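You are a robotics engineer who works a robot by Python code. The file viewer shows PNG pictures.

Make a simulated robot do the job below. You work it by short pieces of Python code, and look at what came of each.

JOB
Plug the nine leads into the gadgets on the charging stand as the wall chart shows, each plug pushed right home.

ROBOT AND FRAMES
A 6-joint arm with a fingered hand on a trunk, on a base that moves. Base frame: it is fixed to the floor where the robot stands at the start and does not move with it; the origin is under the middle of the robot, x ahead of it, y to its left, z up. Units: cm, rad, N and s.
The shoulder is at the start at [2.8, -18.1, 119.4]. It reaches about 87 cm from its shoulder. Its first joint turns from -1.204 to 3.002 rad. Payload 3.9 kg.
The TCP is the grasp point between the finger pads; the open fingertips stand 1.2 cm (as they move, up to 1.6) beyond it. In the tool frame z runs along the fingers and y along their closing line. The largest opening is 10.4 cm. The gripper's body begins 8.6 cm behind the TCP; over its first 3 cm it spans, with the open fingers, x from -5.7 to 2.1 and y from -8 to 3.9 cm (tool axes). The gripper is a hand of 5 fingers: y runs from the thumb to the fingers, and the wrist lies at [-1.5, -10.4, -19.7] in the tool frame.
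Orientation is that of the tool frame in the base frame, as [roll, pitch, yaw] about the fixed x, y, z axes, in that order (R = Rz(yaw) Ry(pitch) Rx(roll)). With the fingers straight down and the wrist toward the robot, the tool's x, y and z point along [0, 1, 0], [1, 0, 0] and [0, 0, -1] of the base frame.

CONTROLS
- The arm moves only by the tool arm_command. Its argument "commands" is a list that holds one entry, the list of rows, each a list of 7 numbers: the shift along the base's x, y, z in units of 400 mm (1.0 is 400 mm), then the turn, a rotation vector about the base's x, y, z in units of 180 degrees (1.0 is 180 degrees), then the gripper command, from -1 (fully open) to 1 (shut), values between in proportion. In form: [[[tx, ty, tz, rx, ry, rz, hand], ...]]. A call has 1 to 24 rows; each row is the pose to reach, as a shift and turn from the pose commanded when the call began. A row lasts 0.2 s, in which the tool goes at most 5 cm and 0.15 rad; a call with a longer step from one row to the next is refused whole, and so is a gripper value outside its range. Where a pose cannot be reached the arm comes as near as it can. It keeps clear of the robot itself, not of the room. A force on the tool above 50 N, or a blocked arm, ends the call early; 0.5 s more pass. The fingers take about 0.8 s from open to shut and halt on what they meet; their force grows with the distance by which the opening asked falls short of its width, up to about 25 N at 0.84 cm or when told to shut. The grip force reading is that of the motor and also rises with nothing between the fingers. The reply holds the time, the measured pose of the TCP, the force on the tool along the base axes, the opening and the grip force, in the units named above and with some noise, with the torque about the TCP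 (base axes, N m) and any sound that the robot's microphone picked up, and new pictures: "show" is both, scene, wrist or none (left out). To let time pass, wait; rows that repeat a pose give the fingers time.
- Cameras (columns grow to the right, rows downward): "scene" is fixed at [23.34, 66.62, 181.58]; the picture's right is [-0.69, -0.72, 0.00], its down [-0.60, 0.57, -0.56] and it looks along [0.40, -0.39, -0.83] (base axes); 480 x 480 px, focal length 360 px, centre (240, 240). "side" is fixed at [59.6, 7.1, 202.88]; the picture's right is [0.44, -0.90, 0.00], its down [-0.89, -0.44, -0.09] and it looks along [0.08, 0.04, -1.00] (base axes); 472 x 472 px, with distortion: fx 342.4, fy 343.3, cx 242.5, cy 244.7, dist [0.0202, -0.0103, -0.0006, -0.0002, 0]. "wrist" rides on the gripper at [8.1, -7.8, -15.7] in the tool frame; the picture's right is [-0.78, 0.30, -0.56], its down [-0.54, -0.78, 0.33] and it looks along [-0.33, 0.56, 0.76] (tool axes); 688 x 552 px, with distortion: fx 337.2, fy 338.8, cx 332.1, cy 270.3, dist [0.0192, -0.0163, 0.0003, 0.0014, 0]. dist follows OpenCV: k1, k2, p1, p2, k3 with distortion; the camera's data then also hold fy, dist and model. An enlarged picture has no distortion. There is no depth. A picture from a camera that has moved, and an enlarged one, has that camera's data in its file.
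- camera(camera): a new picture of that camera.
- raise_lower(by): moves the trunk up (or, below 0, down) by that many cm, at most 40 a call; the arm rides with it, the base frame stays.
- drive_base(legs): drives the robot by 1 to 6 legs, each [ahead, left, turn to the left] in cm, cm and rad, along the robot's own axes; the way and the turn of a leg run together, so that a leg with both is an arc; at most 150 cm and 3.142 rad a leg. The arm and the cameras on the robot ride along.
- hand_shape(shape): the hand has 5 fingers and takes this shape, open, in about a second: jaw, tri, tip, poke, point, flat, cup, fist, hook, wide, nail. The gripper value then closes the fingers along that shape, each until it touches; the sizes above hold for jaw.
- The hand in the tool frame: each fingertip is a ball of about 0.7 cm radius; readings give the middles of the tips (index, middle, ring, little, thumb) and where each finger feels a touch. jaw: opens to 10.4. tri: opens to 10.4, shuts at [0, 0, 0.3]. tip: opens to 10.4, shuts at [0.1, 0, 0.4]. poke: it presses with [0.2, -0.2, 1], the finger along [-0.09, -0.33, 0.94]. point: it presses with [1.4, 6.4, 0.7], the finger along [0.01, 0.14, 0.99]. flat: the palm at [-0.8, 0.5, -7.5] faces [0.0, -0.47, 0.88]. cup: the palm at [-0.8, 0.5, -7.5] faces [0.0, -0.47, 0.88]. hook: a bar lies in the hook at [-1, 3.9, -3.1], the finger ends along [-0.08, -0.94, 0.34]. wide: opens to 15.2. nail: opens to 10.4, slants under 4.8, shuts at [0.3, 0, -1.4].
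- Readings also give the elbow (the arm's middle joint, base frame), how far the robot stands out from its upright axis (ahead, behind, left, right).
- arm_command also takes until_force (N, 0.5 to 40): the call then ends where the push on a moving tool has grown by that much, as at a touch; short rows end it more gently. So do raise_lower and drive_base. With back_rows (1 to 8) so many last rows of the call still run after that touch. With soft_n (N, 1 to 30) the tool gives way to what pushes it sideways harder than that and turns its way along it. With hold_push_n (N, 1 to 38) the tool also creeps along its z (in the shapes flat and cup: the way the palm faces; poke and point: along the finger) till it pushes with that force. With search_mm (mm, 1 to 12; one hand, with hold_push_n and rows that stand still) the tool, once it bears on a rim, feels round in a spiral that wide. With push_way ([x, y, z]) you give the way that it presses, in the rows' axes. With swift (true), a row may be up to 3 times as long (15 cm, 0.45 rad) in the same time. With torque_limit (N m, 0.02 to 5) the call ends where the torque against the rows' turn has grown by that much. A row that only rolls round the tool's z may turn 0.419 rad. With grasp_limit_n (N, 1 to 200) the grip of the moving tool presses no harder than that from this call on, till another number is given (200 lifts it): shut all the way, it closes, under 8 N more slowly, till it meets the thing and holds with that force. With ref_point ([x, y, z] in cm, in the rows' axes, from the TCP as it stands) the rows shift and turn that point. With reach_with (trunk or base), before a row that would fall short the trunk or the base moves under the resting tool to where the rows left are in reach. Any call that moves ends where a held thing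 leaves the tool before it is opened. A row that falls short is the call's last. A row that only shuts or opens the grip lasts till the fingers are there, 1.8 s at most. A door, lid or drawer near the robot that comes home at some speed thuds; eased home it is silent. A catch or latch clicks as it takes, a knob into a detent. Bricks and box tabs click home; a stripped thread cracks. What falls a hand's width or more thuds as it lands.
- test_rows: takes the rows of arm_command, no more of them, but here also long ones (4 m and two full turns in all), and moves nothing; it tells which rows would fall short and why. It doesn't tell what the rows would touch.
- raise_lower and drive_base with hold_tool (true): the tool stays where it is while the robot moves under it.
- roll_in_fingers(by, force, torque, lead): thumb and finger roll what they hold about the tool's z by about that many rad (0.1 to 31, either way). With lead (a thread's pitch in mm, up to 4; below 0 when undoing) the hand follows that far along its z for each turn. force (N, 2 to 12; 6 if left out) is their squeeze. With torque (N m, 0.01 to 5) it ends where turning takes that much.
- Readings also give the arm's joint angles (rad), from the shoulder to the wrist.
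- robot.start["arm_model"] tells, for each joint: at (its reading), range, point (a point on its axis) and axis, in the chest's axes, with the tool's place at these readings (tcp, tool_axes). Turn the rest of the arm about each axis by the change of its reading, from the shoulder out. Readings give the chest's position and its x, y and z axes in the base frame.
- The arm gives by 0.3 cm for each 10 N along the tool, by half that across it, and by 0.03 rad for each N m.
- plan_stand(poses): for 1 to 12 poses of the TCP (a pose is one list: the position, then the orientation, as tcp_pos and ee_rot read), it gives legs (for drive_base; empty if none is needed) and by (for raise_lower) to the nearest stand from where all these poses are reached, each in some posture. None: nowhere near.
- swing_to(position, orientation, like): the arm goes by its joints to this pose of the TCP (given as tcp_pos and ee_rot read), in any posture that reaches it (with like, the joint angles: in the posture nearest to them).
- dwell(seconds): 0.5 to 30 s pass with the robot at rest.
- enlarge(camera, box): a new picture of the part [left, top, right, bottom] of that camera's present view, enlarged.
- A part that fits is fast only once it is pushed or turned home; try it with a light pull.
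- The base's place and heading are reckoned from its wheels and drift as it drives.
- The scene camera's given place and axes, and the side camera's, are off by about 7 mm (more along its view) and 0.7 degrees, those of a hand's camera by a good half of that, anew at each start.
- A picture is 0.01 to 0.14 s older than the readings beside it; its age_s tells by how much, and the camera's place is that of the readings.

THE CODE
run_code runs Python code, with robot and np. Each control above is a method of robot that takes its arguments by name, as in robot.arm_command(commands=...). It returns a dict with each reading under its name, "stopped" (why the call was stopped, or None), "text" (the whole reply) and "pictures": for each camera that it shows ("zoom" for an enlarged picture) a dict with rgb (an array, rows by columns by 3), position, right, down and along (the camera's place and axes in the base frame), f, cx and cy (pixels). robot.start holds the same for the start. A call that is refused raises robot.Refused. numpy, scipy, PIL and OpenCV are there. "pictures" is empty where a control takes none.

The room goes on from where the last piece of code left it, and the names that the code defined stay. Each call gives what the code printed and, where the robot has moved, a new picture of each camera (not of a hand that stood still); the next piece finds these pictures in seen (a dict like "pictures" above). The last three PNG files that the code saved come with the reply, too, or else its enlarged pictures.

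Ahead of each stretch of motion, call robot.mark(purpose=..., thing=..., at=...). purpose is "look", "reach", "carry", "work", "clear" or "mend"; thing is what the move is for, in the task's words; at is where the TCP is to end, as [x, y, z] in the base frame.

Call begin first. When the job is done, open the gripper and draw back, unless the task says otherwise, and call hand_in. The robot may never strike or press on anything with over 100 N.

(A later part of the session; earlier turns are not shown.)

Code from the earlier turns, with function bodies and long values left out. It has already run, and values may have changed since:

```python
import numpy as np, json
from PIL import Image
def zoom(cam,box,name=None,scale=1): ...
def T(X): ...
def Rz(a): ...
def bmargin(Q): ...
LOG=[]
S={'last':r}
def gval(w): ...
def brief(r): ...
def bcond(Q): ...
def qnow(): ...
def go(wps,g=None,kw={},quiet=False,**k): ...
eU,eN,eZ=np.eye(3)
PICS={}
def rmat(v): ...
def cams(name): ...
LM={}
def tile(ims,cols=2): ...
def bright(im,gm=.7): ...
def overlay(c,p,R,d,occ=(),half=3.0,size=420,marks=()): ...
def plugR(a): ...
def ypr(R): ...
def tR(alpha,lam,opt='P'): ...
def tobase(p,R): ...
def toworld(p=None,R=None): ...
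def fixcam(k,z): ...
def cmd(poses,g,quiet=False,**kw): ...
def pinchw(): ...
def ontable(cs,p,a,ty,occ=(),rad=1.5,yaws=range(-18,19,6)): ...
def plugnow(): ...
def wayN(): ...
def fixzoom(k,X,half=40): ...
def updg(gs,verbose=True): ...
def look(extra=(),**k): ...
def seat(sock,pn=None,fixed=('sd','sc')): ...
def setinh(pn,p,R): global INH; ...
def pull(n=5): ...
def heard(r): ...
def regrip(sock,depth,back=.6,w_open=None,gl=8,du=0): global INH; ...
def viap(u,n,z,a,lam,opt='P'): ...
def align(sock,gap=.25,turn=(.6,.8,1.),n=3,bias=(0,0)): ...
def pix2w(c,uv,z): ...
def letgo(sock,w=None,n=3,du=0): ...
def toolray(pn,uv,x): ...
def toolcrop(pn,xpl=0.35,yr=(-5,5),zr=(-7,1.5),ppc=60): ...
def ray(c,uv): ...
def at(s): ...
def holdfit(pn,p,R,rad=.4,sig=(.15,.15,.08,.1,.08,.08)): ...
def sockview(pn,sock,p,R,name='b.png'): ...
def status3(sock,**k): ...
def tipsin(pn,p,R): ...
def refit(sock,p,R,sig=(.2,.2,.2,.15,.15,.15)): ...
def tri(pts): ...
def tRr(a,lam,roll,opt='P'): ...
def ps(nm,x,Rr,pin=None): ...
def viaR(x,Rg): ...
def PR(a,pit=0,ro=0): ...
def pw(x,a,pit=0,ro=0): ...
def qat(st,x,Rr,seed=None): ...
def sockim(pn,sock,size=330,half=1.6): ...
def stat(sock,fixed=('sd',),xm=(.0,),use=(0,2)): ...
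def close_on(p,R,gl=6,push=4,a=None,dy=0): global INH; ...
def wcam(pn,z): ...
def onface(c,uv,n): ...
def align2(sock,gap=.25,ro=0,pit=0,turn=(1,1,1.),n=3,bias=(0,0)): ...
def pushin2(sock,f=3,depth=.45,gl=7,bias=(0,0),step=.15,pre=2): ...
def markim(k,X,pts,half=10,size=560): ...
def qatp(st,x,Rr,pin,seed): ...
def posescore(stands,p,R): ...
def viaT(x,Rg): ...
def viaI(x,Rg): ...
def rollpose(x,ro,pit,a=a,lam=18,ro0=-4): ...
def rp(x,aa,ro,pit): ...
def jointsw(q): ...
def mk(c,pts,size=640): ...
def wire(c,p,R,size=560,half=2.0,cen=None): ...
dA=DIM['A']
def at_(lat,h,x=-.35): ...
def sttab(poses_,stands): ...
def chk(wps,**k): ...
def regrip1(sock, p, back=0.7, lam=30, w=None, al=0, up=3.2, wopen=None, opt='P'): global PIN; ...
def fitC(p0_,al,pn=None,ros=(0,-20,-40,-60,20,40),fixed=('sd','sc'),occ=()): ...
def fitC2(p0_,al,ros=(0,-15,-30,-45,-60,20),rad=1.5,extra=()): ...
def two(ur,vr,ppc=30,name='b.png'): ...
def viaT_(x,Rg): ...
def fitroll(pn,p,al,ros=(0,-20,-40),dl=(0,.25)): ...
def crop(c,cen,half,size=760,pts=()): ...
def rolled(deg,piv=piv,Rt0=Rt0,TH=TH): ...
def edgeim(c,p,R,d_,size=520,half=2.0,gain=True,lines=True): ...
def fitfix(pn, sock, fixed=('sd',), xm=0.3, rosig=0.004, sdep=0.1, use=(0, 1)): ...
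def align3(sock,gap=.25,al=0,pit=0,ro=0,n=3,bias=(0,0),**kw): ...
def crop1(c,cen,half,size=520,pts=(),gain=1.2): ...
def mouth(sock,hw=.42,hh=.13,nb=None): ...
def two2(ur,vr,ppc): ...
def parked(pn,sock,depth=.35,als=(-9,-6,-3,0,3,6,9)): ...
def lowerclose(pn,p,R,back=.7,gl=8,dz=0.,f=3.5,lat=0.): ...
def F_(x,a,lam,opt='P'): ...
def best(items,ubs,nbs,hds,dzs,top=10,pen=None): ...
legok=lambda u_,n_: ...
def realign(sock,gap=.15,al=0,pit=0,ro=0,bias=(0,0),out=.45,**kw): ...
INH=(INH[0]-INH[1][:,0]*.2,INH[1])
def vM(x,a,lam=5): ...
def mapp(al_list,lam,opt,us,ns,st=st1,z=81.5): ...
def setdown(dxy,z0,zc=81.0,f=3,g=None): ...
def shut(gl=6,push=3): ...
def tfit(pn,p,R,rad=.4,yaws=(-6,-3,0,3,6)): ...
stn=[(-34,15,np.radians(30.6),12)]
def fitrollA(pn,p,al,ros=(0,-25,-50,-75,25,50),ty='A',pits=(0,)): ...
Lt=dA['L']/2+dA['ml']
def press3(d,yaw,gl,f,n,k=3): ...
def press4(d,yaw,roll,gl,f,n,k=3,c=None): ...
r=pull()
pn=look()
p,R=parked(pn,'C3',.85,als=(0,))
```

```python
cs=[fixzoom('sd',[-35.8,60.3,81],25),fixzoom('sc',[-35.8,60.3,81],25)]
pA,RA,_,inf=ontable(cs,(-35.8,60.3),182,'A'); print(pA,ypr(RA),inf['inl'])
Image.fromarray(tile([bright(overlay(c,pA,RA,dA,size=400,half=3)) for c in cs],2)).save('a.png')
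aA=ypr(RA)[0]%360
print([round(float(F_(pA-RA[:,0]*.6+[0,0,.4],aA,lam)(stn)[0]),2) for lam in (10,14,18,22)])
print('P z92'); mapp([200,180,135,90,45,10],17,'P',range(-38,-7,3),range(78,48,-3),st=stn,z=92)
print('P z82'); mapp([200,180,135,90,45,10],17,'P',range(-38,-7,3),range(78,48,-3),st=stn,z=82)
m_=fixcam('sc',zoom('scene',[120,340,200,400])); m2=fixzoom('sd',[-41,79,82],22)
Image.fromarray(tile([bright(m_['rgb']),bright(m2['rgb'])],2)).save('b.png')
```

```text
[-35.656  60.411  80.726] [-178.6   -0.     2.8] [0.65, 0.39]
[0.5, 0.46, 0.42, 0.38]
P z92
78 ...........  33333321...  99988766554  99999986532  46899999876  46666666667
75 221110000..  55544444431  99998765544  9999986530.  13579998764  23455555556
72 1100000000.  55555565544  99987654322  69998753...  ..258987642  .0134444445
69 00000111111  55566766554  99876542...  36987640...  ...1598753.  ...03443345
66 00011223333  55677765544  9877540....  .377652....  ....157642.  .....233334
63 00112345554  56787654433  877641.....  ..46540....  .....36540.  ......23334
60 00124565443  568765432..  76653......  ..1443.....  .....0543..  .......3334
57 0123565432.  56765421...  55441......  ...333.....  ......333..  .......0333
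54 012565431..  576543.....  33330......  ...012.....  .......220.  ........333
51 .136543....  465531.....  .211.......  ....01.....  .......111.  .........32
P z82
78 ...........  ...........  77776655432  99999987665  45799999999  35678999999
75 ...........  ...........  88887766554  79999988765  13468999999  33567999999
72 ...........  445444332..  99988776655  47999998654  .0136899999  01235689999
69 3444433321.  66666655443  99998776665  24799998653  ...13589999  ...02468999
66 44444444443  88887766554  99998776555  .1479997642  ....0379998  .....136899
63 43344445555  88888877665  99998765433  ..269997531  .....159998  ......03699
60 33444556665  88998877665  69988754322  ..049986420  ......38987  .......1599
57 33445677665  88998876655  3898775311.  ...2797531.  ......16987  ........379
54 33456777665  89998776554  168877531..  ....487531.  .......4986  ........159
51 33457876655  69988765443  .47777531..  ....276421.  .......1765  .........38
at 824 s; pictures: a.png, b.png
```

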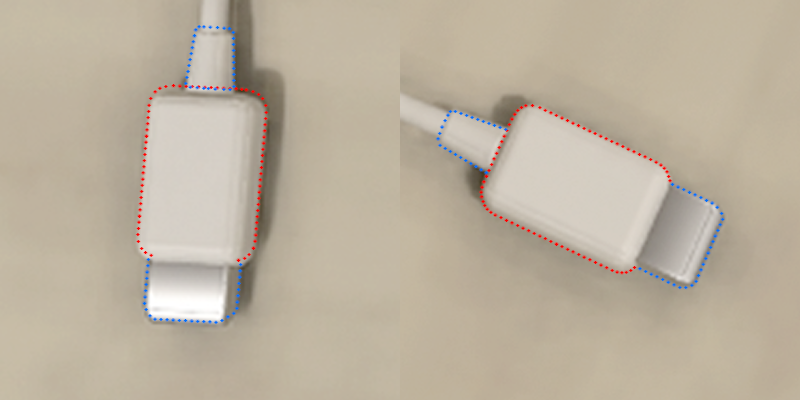

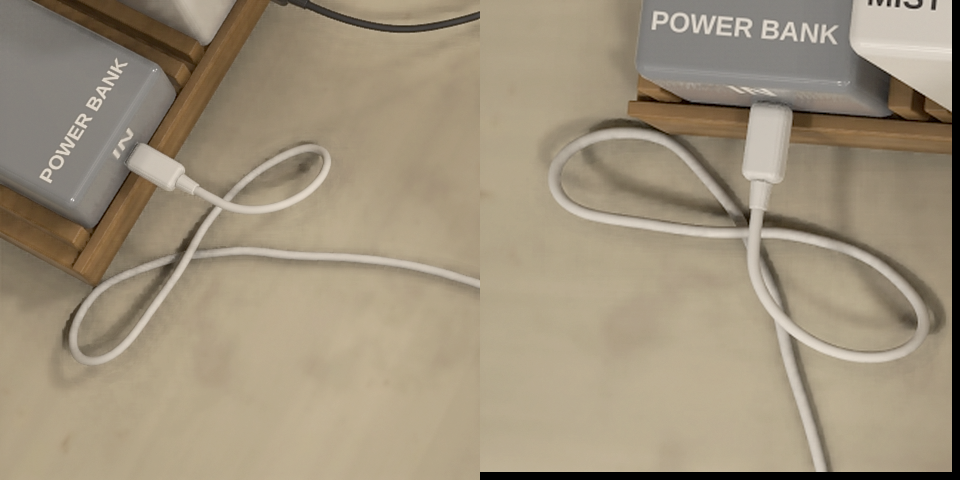

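```python
x0=pinchw(); _,Rw=toworld(); xg=pA-RA[:,0]*.7
w1=[viaR(x0+[-.1,-.4,2.0],Rw),viaR([-9,76.5,88],tR(20,17,'P')),viaR([-21,68,88],tR(92,17,'P'))]
w2=[viaR([-32,62.5,85.8],tR(155,17,'P')),viaR([xg[0],xg[1],82.4],tR(aA,18,'P'))]
Q=chk(w1+w2)
assert bcond(Q).max()<-.08 and Q[:,3].min()>.5
robot.mark(purpose='clear',thing='plug in charger socket 3',at=list(w1[0][0]))
letgo('C3',w=1.8,du=-.05)
robot.mark(purpose='reach',thing='white lead USB plug',at=list(w2[-1][0]))
r=go(w1,gval(2.5),gwin=(.35,.8),quiet=True)
if not r['stopped']:
    r=go(w2)
    pn=look(); p,R=tfit(pn,pA,plugR(aA))
    updg(['CH']); Image.fromarray(tile(seat('C3'),2)).save('b.png')
else: brief(r)
```

```text
rows 26 err 0.0001 margin 0.39 min|j6| 0.79 maxstep 0.21 end [ 0.199  0.359  1.517  1.059 -1.615 -0.908]
cond [-0.28 -0.31 -0.35 -0.36 -0.36 -0.35 -0.34 -0.32 -0.31 -0.3  -0.29 -0.28 -0.27 -0.27 -0.27 -0.27 -0.29 -0.3  -0.31 -0.32 -0.33 -0.35 -0.37 -0.39 -0.39 -0.38
 -0.38] q2min 0.36 body 0.44
would fall short: row 24 (row 24: the arm would meet the robot's body; short by 1.5 cm and 4.73 rad; another posture of the arm reaches the last pose; with reach_with the robot looks for a place from which the rows are in reach)
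fingertips at the last pose, as
centre by [0.105 0.    0.   ]
t 833.0 tcp [-37.058  59.887  80.82 ] F [ 0.093 -0.036 -0.2  ] w 2.44 gf 0.0 q [ 0.197  0.353  1.531  1.052 -1.618 -0.899] stop None
    ["joints allow a turn about the tool's z of: [1.396, -0.698]"]
w284 n 0 jit [0. 0. 0. 0. 0. 0.] tool [-35.877  60.601  80.833]
tfit 3.95 [-35.711  60.45   80.693] [-178.8    0.1    0.3] [0.72] tips [-0.43  -2.17   1.809 -0.525  1.829  1.817]
CH shift [-0.105 -0.095] turn -0.03 deg 4
C3 gap 0.02 off [-0.092  0.045] [-2.9 -5.7 -0.3] [0.5, 0.45]
at 833 s; pictures: scene, wrist, side, a.png, b.png
```

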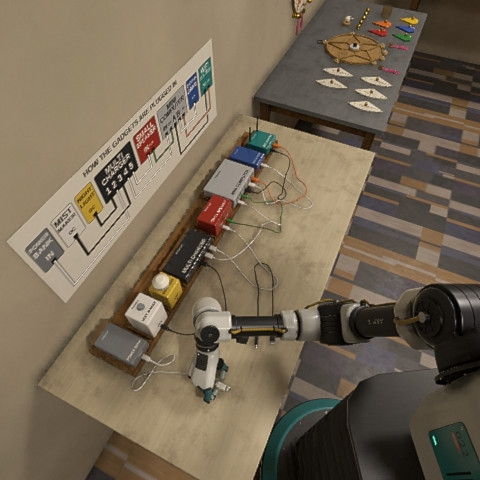

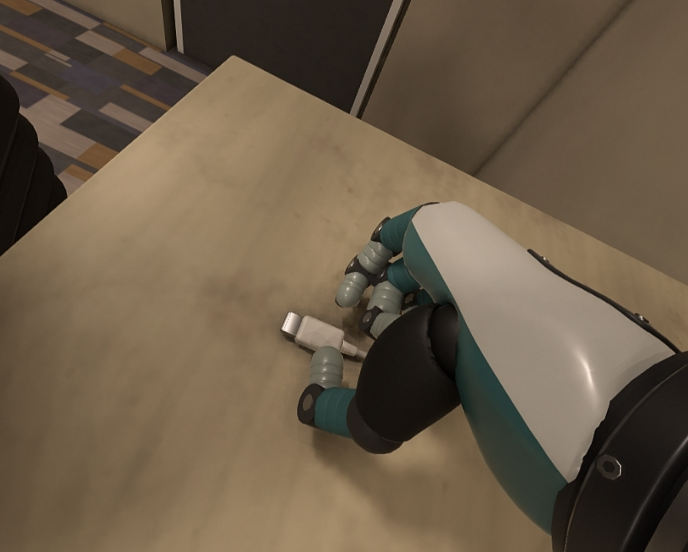

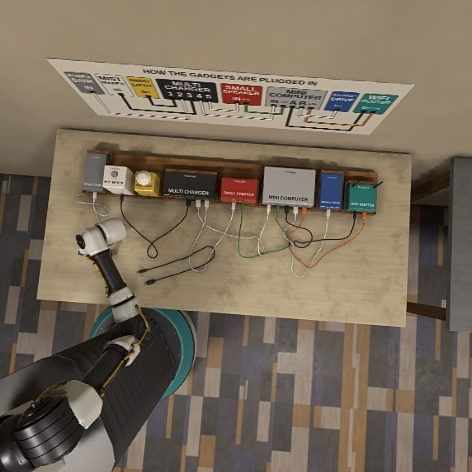

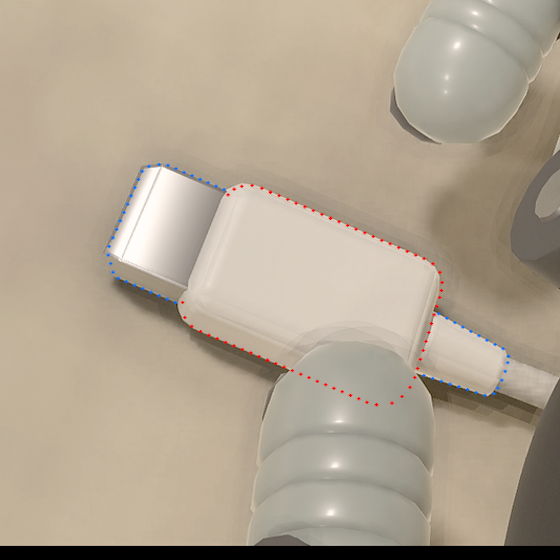

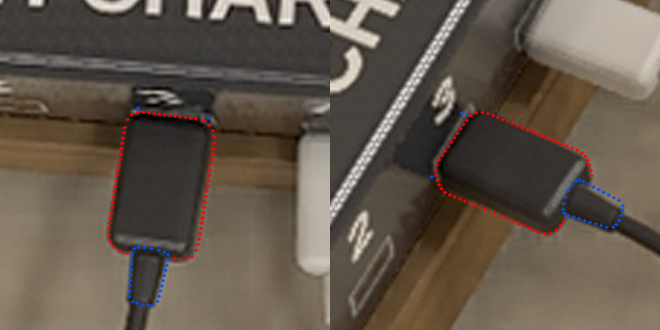

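```python
q=tipsin(pn,p,R).reshape(2,3).mean(0); e=R@(np.array([-.7,0,0])-q*[1,1,0]); print(e)
r=setdown(e,pinchw()[2],f=3)
r=shut(6,3.5)
pn=look(); p,R=tfit(pn,p,R); setinh(pn,p,R); print(INH[0],INH[1])
```

```text
[0.166 0.226 0.   ]
t 834.8 tcp [-36.795  60.203  79.37 ] F [ 0.502 -0.089  0.   ] w 2.46 gf 0.0 q [ 0.209  0.344  1.47   1.042 -1.597 -0.942] stop stopped in row 7: the force on the tool changed by as much as was asked; the commanded pose now lies on the row's line, as far along as the tool got
    ["joints allow a turn about the tool's z of: [1.396, -0.873]", "stopped in row 7: the force on the tool changed by as much as was asked; the commanded pose now lies on the row's line, as far along as the tool got"]
pinch at [-35.456  61.074  81.099]
t 836.8 tcp [-36.894  60.199  79.22 ] F [1.429 0.086 4.2  ] w 1.29 gf 5.3 q [ 0.209  0.342  1.463  1.042 -1.593 -0.949] stop None
    ['mean force: [0.28, -0.26, 2.82]', 'touch: [[0.02, 0.91, -1.16], -, -, -, [0.07, -1.05, -1.33]]', "joints allow a turn about the tool's z of: [1.396, -0.873]"]
[[0.29, 1.29, -1.35], [-0.81, -0.41, -5.28], [-2.43, -0.69, -6.13], [-3.56, -0.68, -6.73], [0.29, -1.46, -1.6]]
w285 n 0 jit [0. 0. 0. 0. 0. 0.] tool [-35.761  60.745  79.197]
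tfit 3.86 [-35.61   60.276  80.69 ] [-177.3   -0.     1.1] [0.62] tips [-0.734 -1.396  0.092 -0.762  1.36   0.264]
[ 0.908 -0.13  -1.278] [[ 0.952 -0.009  0.306]
 [-0.017 -1.     0.024]
 [ 0.306 -0.028 -0.952]]
at 837 s; pictures: scene, wrist, side, a.png
```

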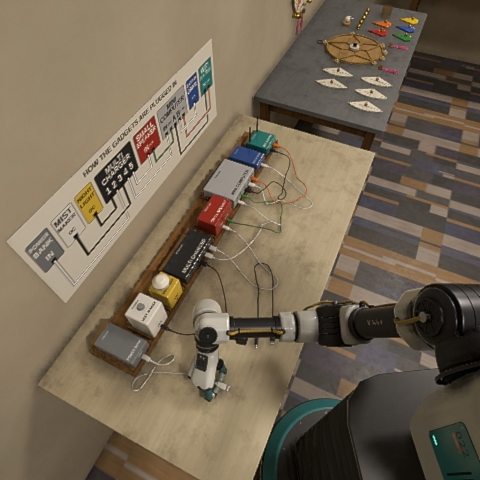

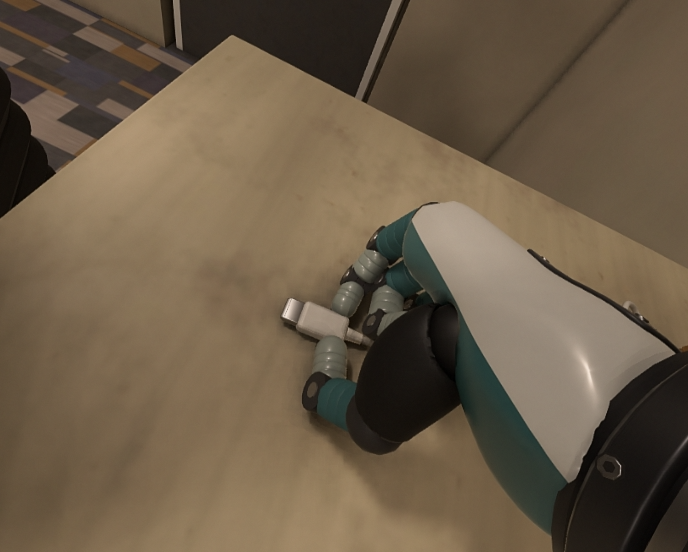

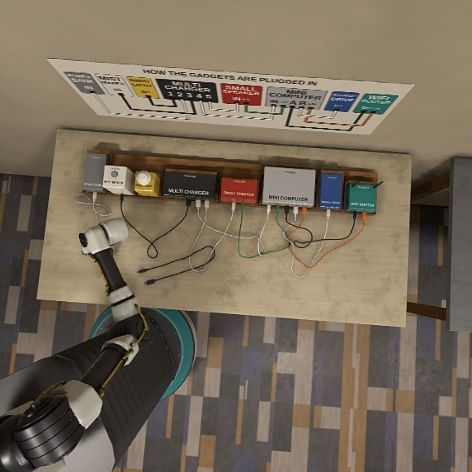

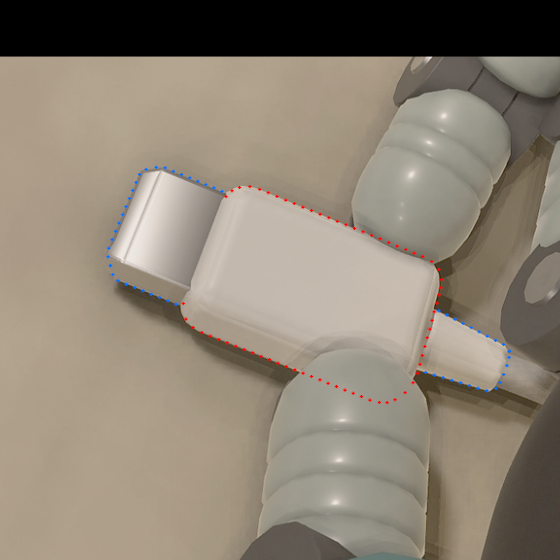

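```python
for z_ in (85,88):
    print(z_); mapp([200,180,135,90,45],17,'P',range(-38,-7,3),range(60,39,-3),st=stn,z=z_)
wps=[pw([p[0]+.1,p[1]-.3,81.6],183),pw([-33,55,84],188),pw([-23,46.5,86],195)]
Q=chk(wps,vmax=2.5)
```

```text
85
60 22334566665  77898776554  798876420..  ..0588642..  ......49865
57 22345676655  78988765543  48877631...  ...277631..  ......27765
54 22346776544  78887654332  27766530...  ....66531..  .......5764
51 22457765433  7887654321.  .555552....  ....25530..  .......2653
48 12467654321  487765421..  .144442....  .....452...  ........542
45 024666542..  16665431...  ..33341....  .....231...  ........231
42 .14665431..  .454442....  ..12230....  ......20...  .........1.
88
60 11234566655  67887665443  8877641....  ..066641...  ......57641
57 11245666544  67877654321  5766530....  ...35530...  ......26641
54 12346665432  677765421..  255542.....  ...04430...  .......5541
51 0235665421.  6776542....  .44341.....  ....3330...  .......2440
48 01366542...  5665431....  .22231.....  .....23....  ........430
45 01365431...  154442.....  ..1121.....  .....22....  ........21.
42 .134442....  .33231.....  ..0011.....  ......1....  .........0.
rows 9 err 0.0001 margin 0.37 min|j6| 1.29 maxstep 0.12 end [-0.422  0.926  2.059  1.546 -1.29  -0.938]
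cond [-0.36 -0.37 -0.39 -0.38 -0.36 -0.33 -0.3  -0.27 -0.24 -0.22] q2min 0.34 body 0.43
every row is in reach
fingertips at the last pose, as now bent (base frame): [[34.2, 40.5, 85.9], [37.0, 40.4, 89.2], [38.7, 41.3, 89.5], [39.7, 42.0, 89.7], [35.9, 38.3, 86.0]]
at 837 s; pictures: scene, wrist, side
```

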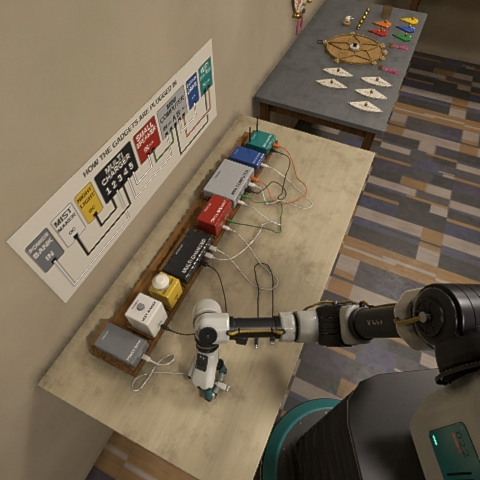

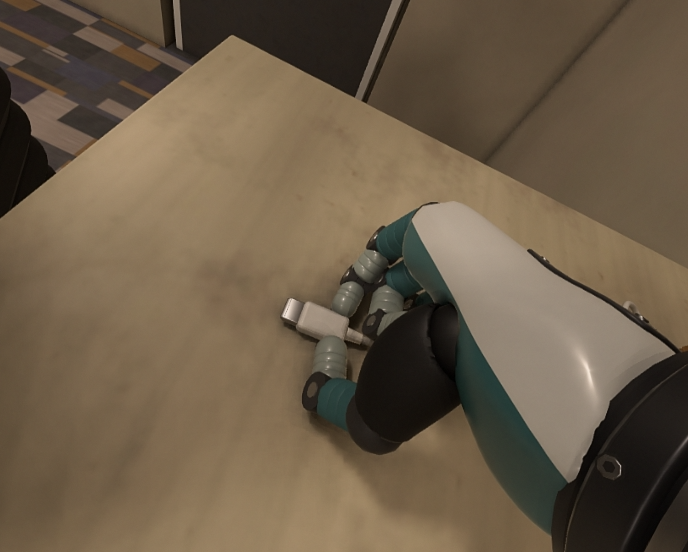

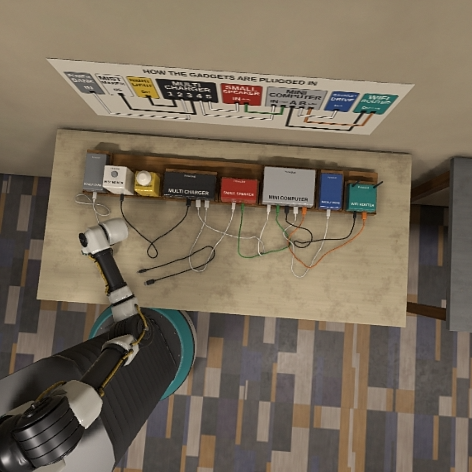

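```python
robot.mark(purpose='carry',thing='white lead USB plug, paying out its coiled cord',at=list(wps[-1][0]))
r=go(wps,1.0,vmax=2.5,kw=dict(grasp_limit_n=8))
pn=look(); two((-52,2),(88,42),17,'b.png')
Image.fromarray(bright(overlay(cams(pn)[PICS[pn]['pinch']],*plugnow(),dA,size=500,half=3))).save('a.png')
```

```text
t 839.8 tcp [-24.194  46.782  84.48 ] F [-0.259 -0.114 -0.4  ] w 1.27 gf 3.5 q [-0.419  0.916  2.07   1.532 -1.297 -0.927] stop None
    ['touch: [[0.25, 0.67, -1.28], -, -, -, [0.32, -0.88, -1.47]]', "joints allow a turn about the tool's z of: [1.92, -0.698]"]
w286 n 0 jit [0. 0. 0. 0. 0. 0.] tool [-23.254  47.108  84.423]
at 840 s; pictures: scene, wrist, side, b.png, a.png
```

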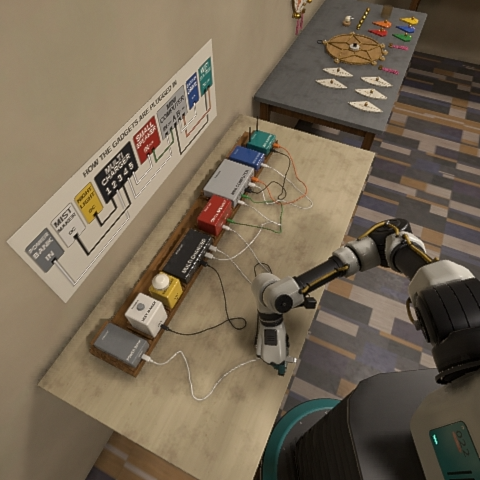

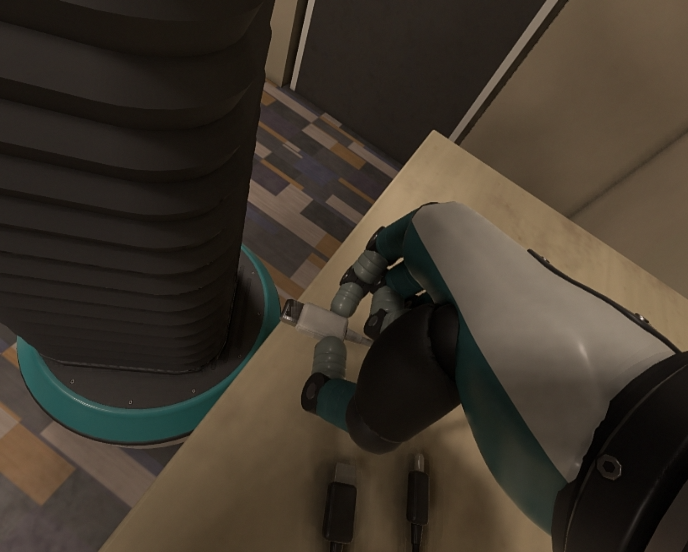

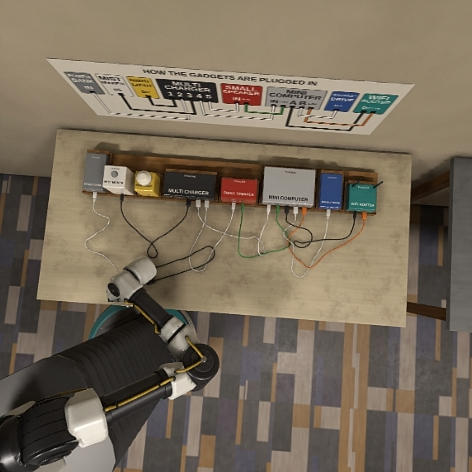

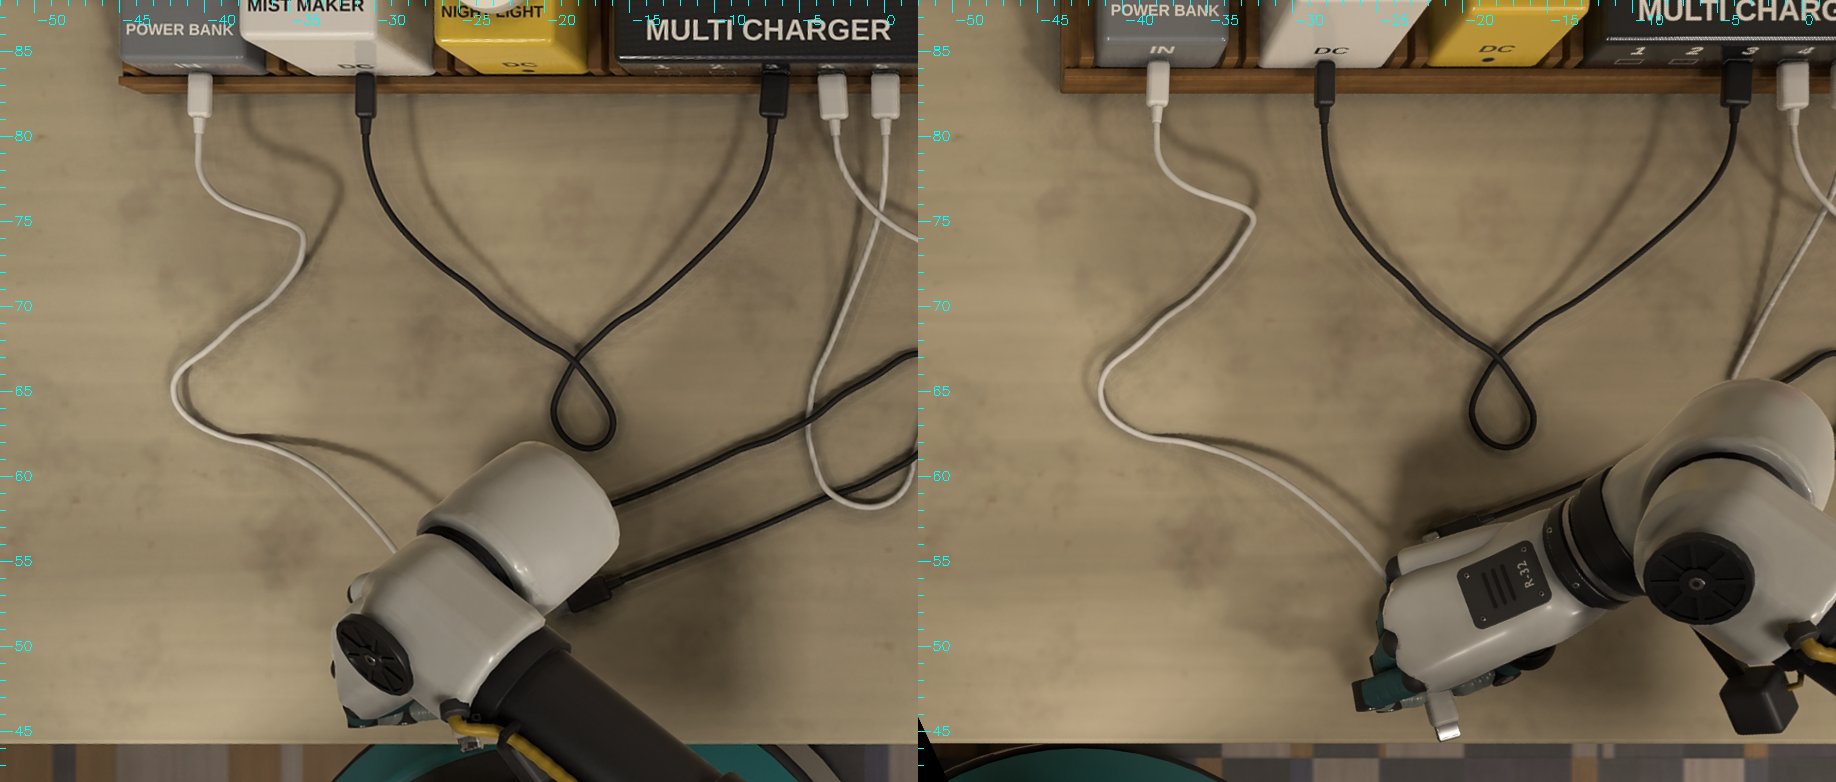

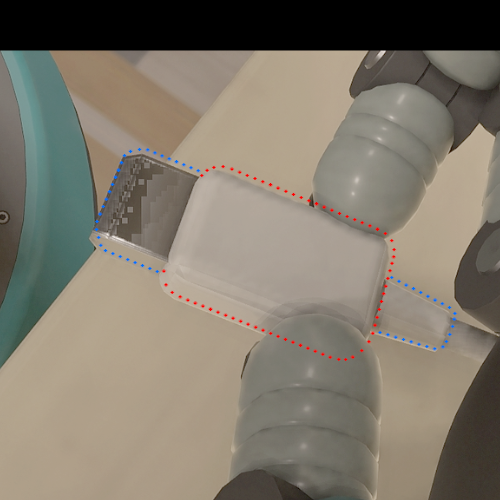

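```python
X=LM['s_C2']['X']; print(X)
w1=[pw([-26,54.5,87.8],172),pw([-28,63,90.5],128),pw([-25.5,68.5,91],88)]
w2=[pw([-19.5,72.3,90.5],48),pw([-13.5,75,88],16),pw([-9.6,77.8,85],2),pw([X[0]-.1,X[1]-Lt-1.1,X[2]+.15],0,0,-2)]
Q=chk(w1+w2,vmax=2.6,wmax=.12); print(bmargin(Q).round(2))
assert bcond(Q).max()<-.08 and Q[:,3].min()>.5
robot.mark(purpose='carry',thing='white lead USB plug to charger socket 2',at=list(w2[-1][0]))
r=go(w1,1.0,vmax=2.6,wmax=.12)
pn=look(); two((-52,2),(88,42),17,'b.png')
Image.fromarray(bright(overlay(cams(pn)[PICS[pn]['pinch']],*plugnow(),dA,size=500,half=3))).save('a.png')
```

```text
[-8.709 82.953 84.251]
rows 29 err 0.0001 margin 0.45 min|j6| 0.83 maxstep 0.17 end [ 0.291  0.411  1.115 -0.368 -1.482  2.131]
cond [-0.22 -0.22 -0.23 -0.23 -0.23 -0.23 -0.23 -0.23 -0.24 -0.24 -0.24 -0.25 -0.25 -0.26 -0.27 -0.28 -0.3  -0.31 -0.32 -0.33 -0.34 -0.35 -0.37 -0.38 -0.39 -0.4
 -0.4  -0.39 -0.36 -0.34] q2min 0.41 body 0.41
would fall short: row 22 (row 22: the arm is stretched; short by 1.3 cm and 3.438 rad; another posture of the arm reaches the last pose; with reach_with the robot looks for a place from which the rows are in reach)
fingertips at the last pose, as now bent (bas
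[0.46 0.48 0.51 0.52 0.53 0.52 0.5  0.49 0.47 0.46 0.45 0.45 0.45 0.45 0.46 0.47 0.49 0.51 0.54 0.56 0.59 0.63 0.6  0.55 0.5  0.46 0.45 0.47 0.49 0.52]
t 843.4 tcp [-26.289  68.361  89.5  ] F [ 0.186 -0.073 -0.5  ] w 1.18 gf 3.5 q [-0.271  0.627  2.044  0.241 -1.051  1.044] stop None
    ['touch: [[0.13, 0.76, -1.27], -, -, -, [0.34, -0.88, -1.51]]', "joints allow a turn about the tool's z of: [1.222, -2.618]"]
w287 n 14 jit [-0.019 -0.132  0.055  0.001  0.001 -0.   ] tool [-25.056  68.689  89.552]
at 843 s; pictures: scene, wrist, side, b.png, a.png
```

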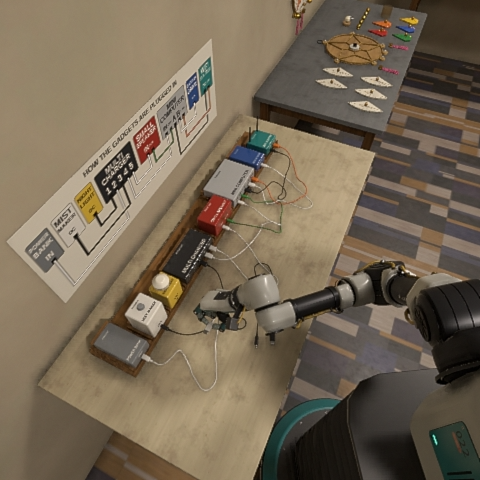

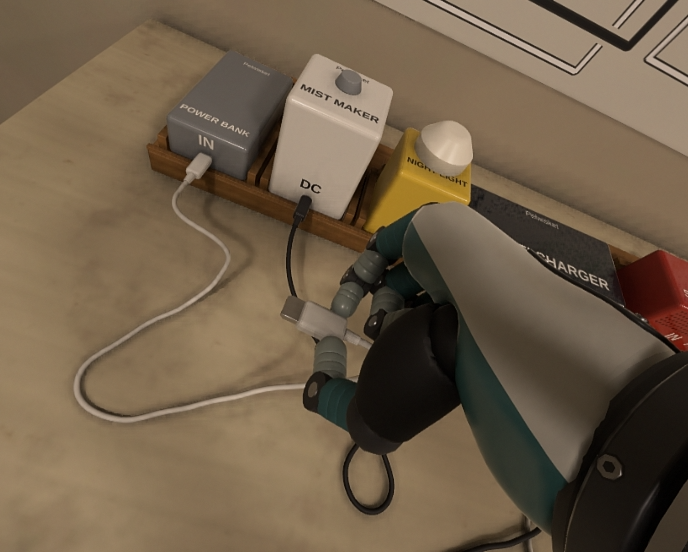

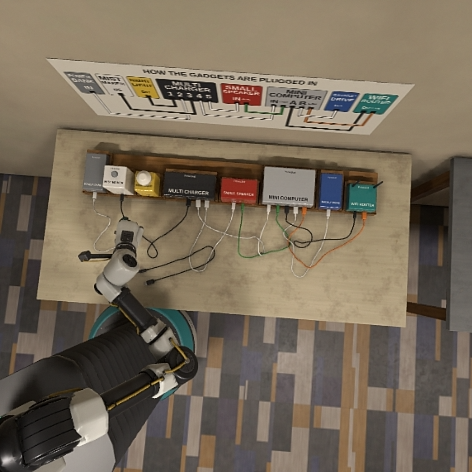

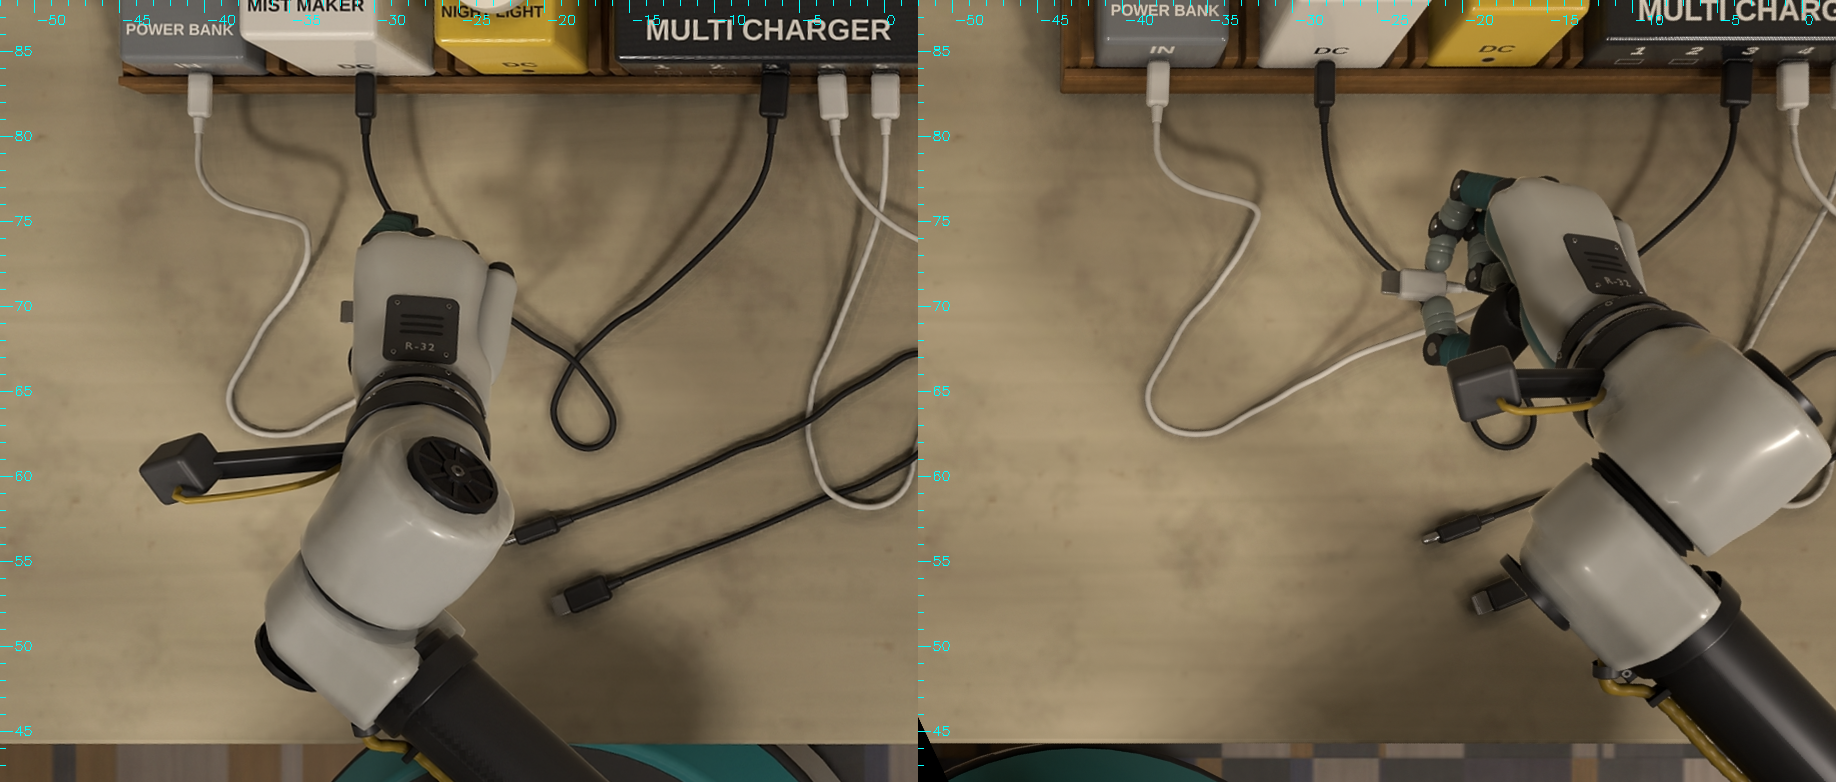

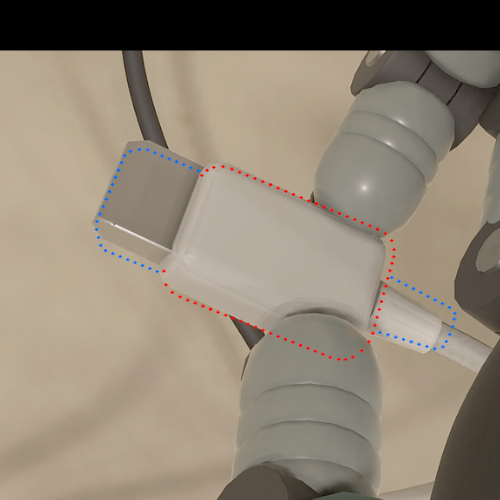

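```python
p,R=fitfix(pn,'C2',fixed=('sc',),xm=-5,rosig=.05)
w2=[pw([-19.5,72.3,90.5],48,-5),pw([-13.5,75,88],16,-3),pw([-9.6,77.8,85.1],2,-1),pw([X[0]-.1,X[1]-Lt-1.2,X[2]+.2],0,0,-2)]
Q=chk(w2,vmax=2.4,wmax=.12)
assert bcond(Q).max()<-.08 and Q[:,3].min()>.5
r=go(w2,1.0,vmax=2.4,wmax=.12)
updg(['CH'])
pn=mouth('C2',.6,.22,nb=LM['s_C3']['X']-eN*1.5)
p,R=fitfix(pn,'C2',rosig=.06)
```

```text
plug [-25.581  68.616  90.909] [86.5  5.5  3.3] [0.95, 0.4] inhand [ 0.917 -0.076 -1.13 ] tips [-0.582 -1.319  0.337 -0.684  1.442  0.398] tip-socket [-19.072 -14.2     6.872]
rows 14 err 0.0001 margin 0.43 min|j6| 1.03 maxstep 0.16 end [ 0.35   0.401  1.038 -0.4   -1.522  2.038]
cond [-0.29 -0.29 -0.3  -0.32 -0.33 -0.35 -0.36 -0.38 -0.39 -0.4  -0.41 -0.4  -0.38 -0.34 -0.31] q2min 0.40 body 0.40
every row is in reach
fingertips at the last pose, as now bent (base frame): [[70.2, 37.1, 84.6], [67.6, 38.2, 88.2], [65.8, 37.8, 88.5], [64.7, 37.4, 88.9], [69.1, 39.7, 84.5]]
t 847.5 tcp [-10.243  78.833  83.02 ] F [-0.445 -0.041 -0.6  ] w 1.05 gf 3.4 q [ 0.333  0.4    1.075 -0.398 -1.541  2.037] stop None
    ['touch: [[0.24, 0.69, -1.28], -, -, -, [0.24, -0.91, -1.28]]', "joints allow a turn about the tool's z of: [1.047, -3.665]"]
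CH shift [-0.105 -0.095] turn -0.03 deg 4
plug [-8.771 79.479 84.316] [ 1.5 -1.3  1.7] [0.89, 0.46] inhand [ 0.91  -0.093 -1.126] tips [-0.811 -1.22   0.365 -0.651  1.464  0.3  ] tip-socket [-0.119 -1.26   0.015]
at 848 s; pictures: scene, wrist, side, b.png, a.png
```

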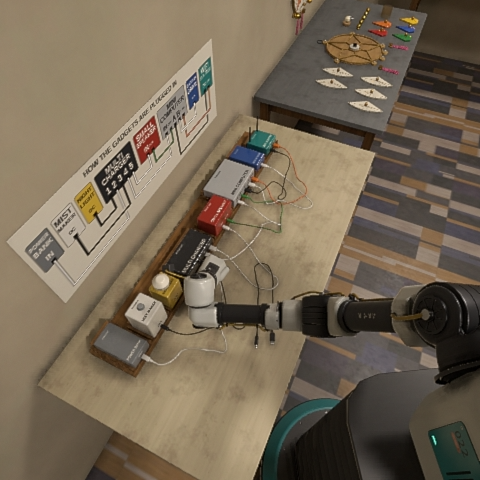

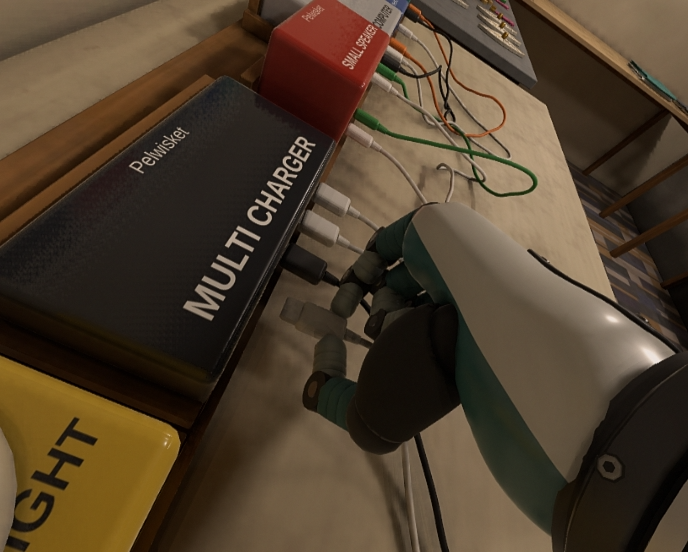

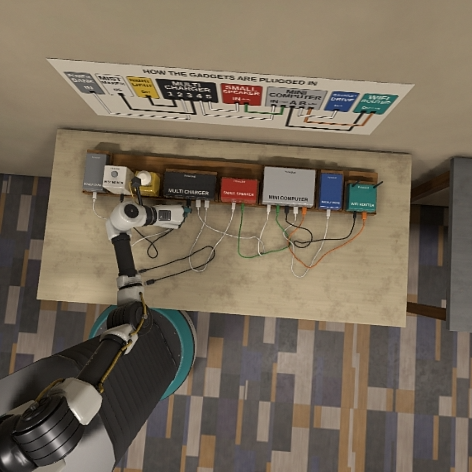

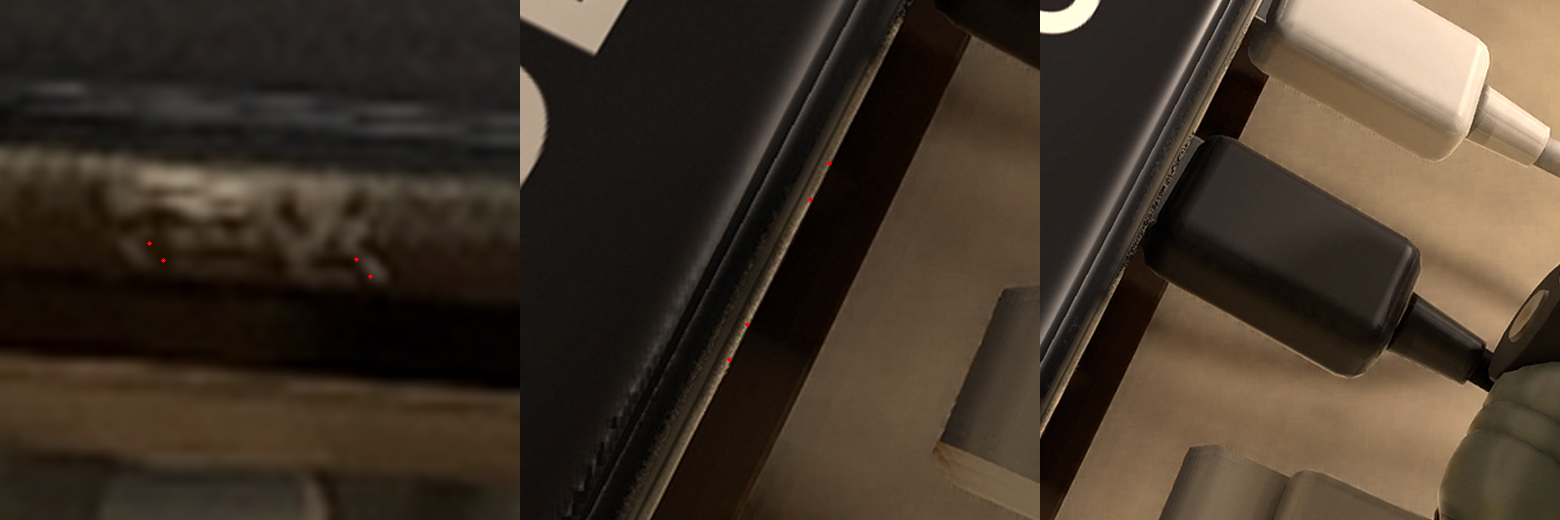

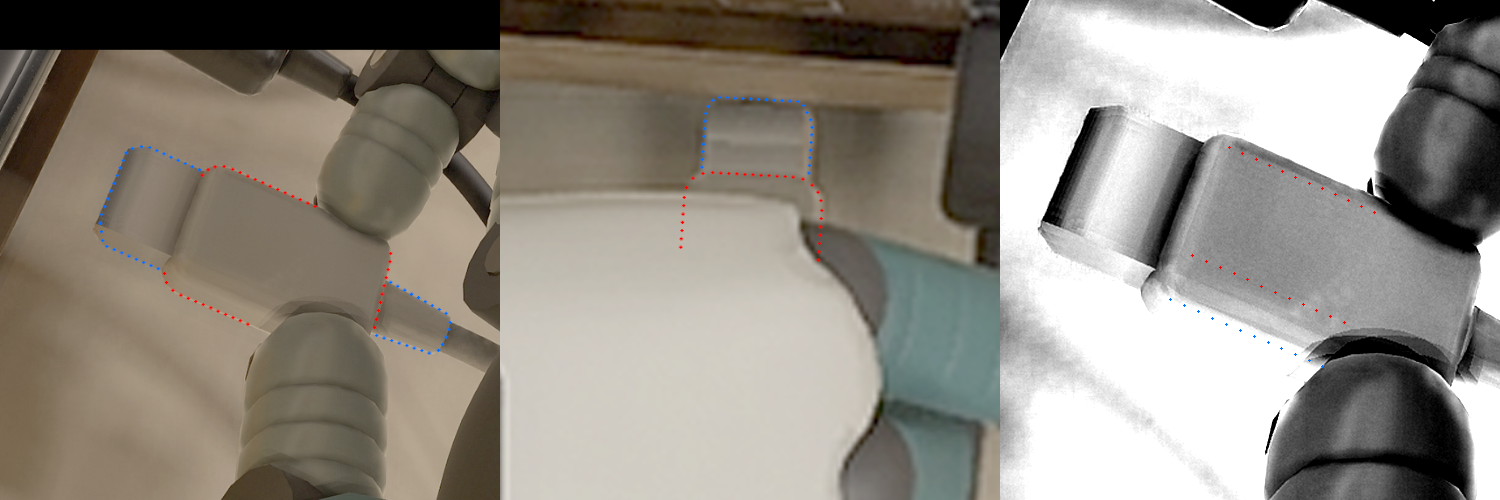

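```python
r=align3('C2',gap=.2,al=0,pit=1,ro=0,n=4,bias=(-.04,.07))
pn=mouth('C2',.6,.22,nb=LM['s_C3']['X']-eN*1.5)
p,R=fitfix(pn,'C2',rosig=.03)
```

```text
t 848.5 tcp [-10.224  79.899  83.22 ] F [ 0.304 -0.87   0.5  ] w 1.05 gf 3.0 q [ 0.396  0.384  0.976 -0.449 -1.522  2.063] stop None
    ['touch: [[0.33, 0.7, -1.33], -, -, -, [0.19, -0.9, -1.35]]', "joints allow a turn about the tool's z of: [0.698, -3.491]"]
plug [-8.779 80.521 84.379] [-0.4 -2.1 -0.1] [0.89, 0.37] inhand [ 0.92  -0.086 -1.123] tips [-0.821 -1.218  0.344 -0.676  1.467  0.291] tip-socket [-0.052 -0.218  0.047]
at 849 s; pictures: scene, wrist, side, b.png, a.png
```

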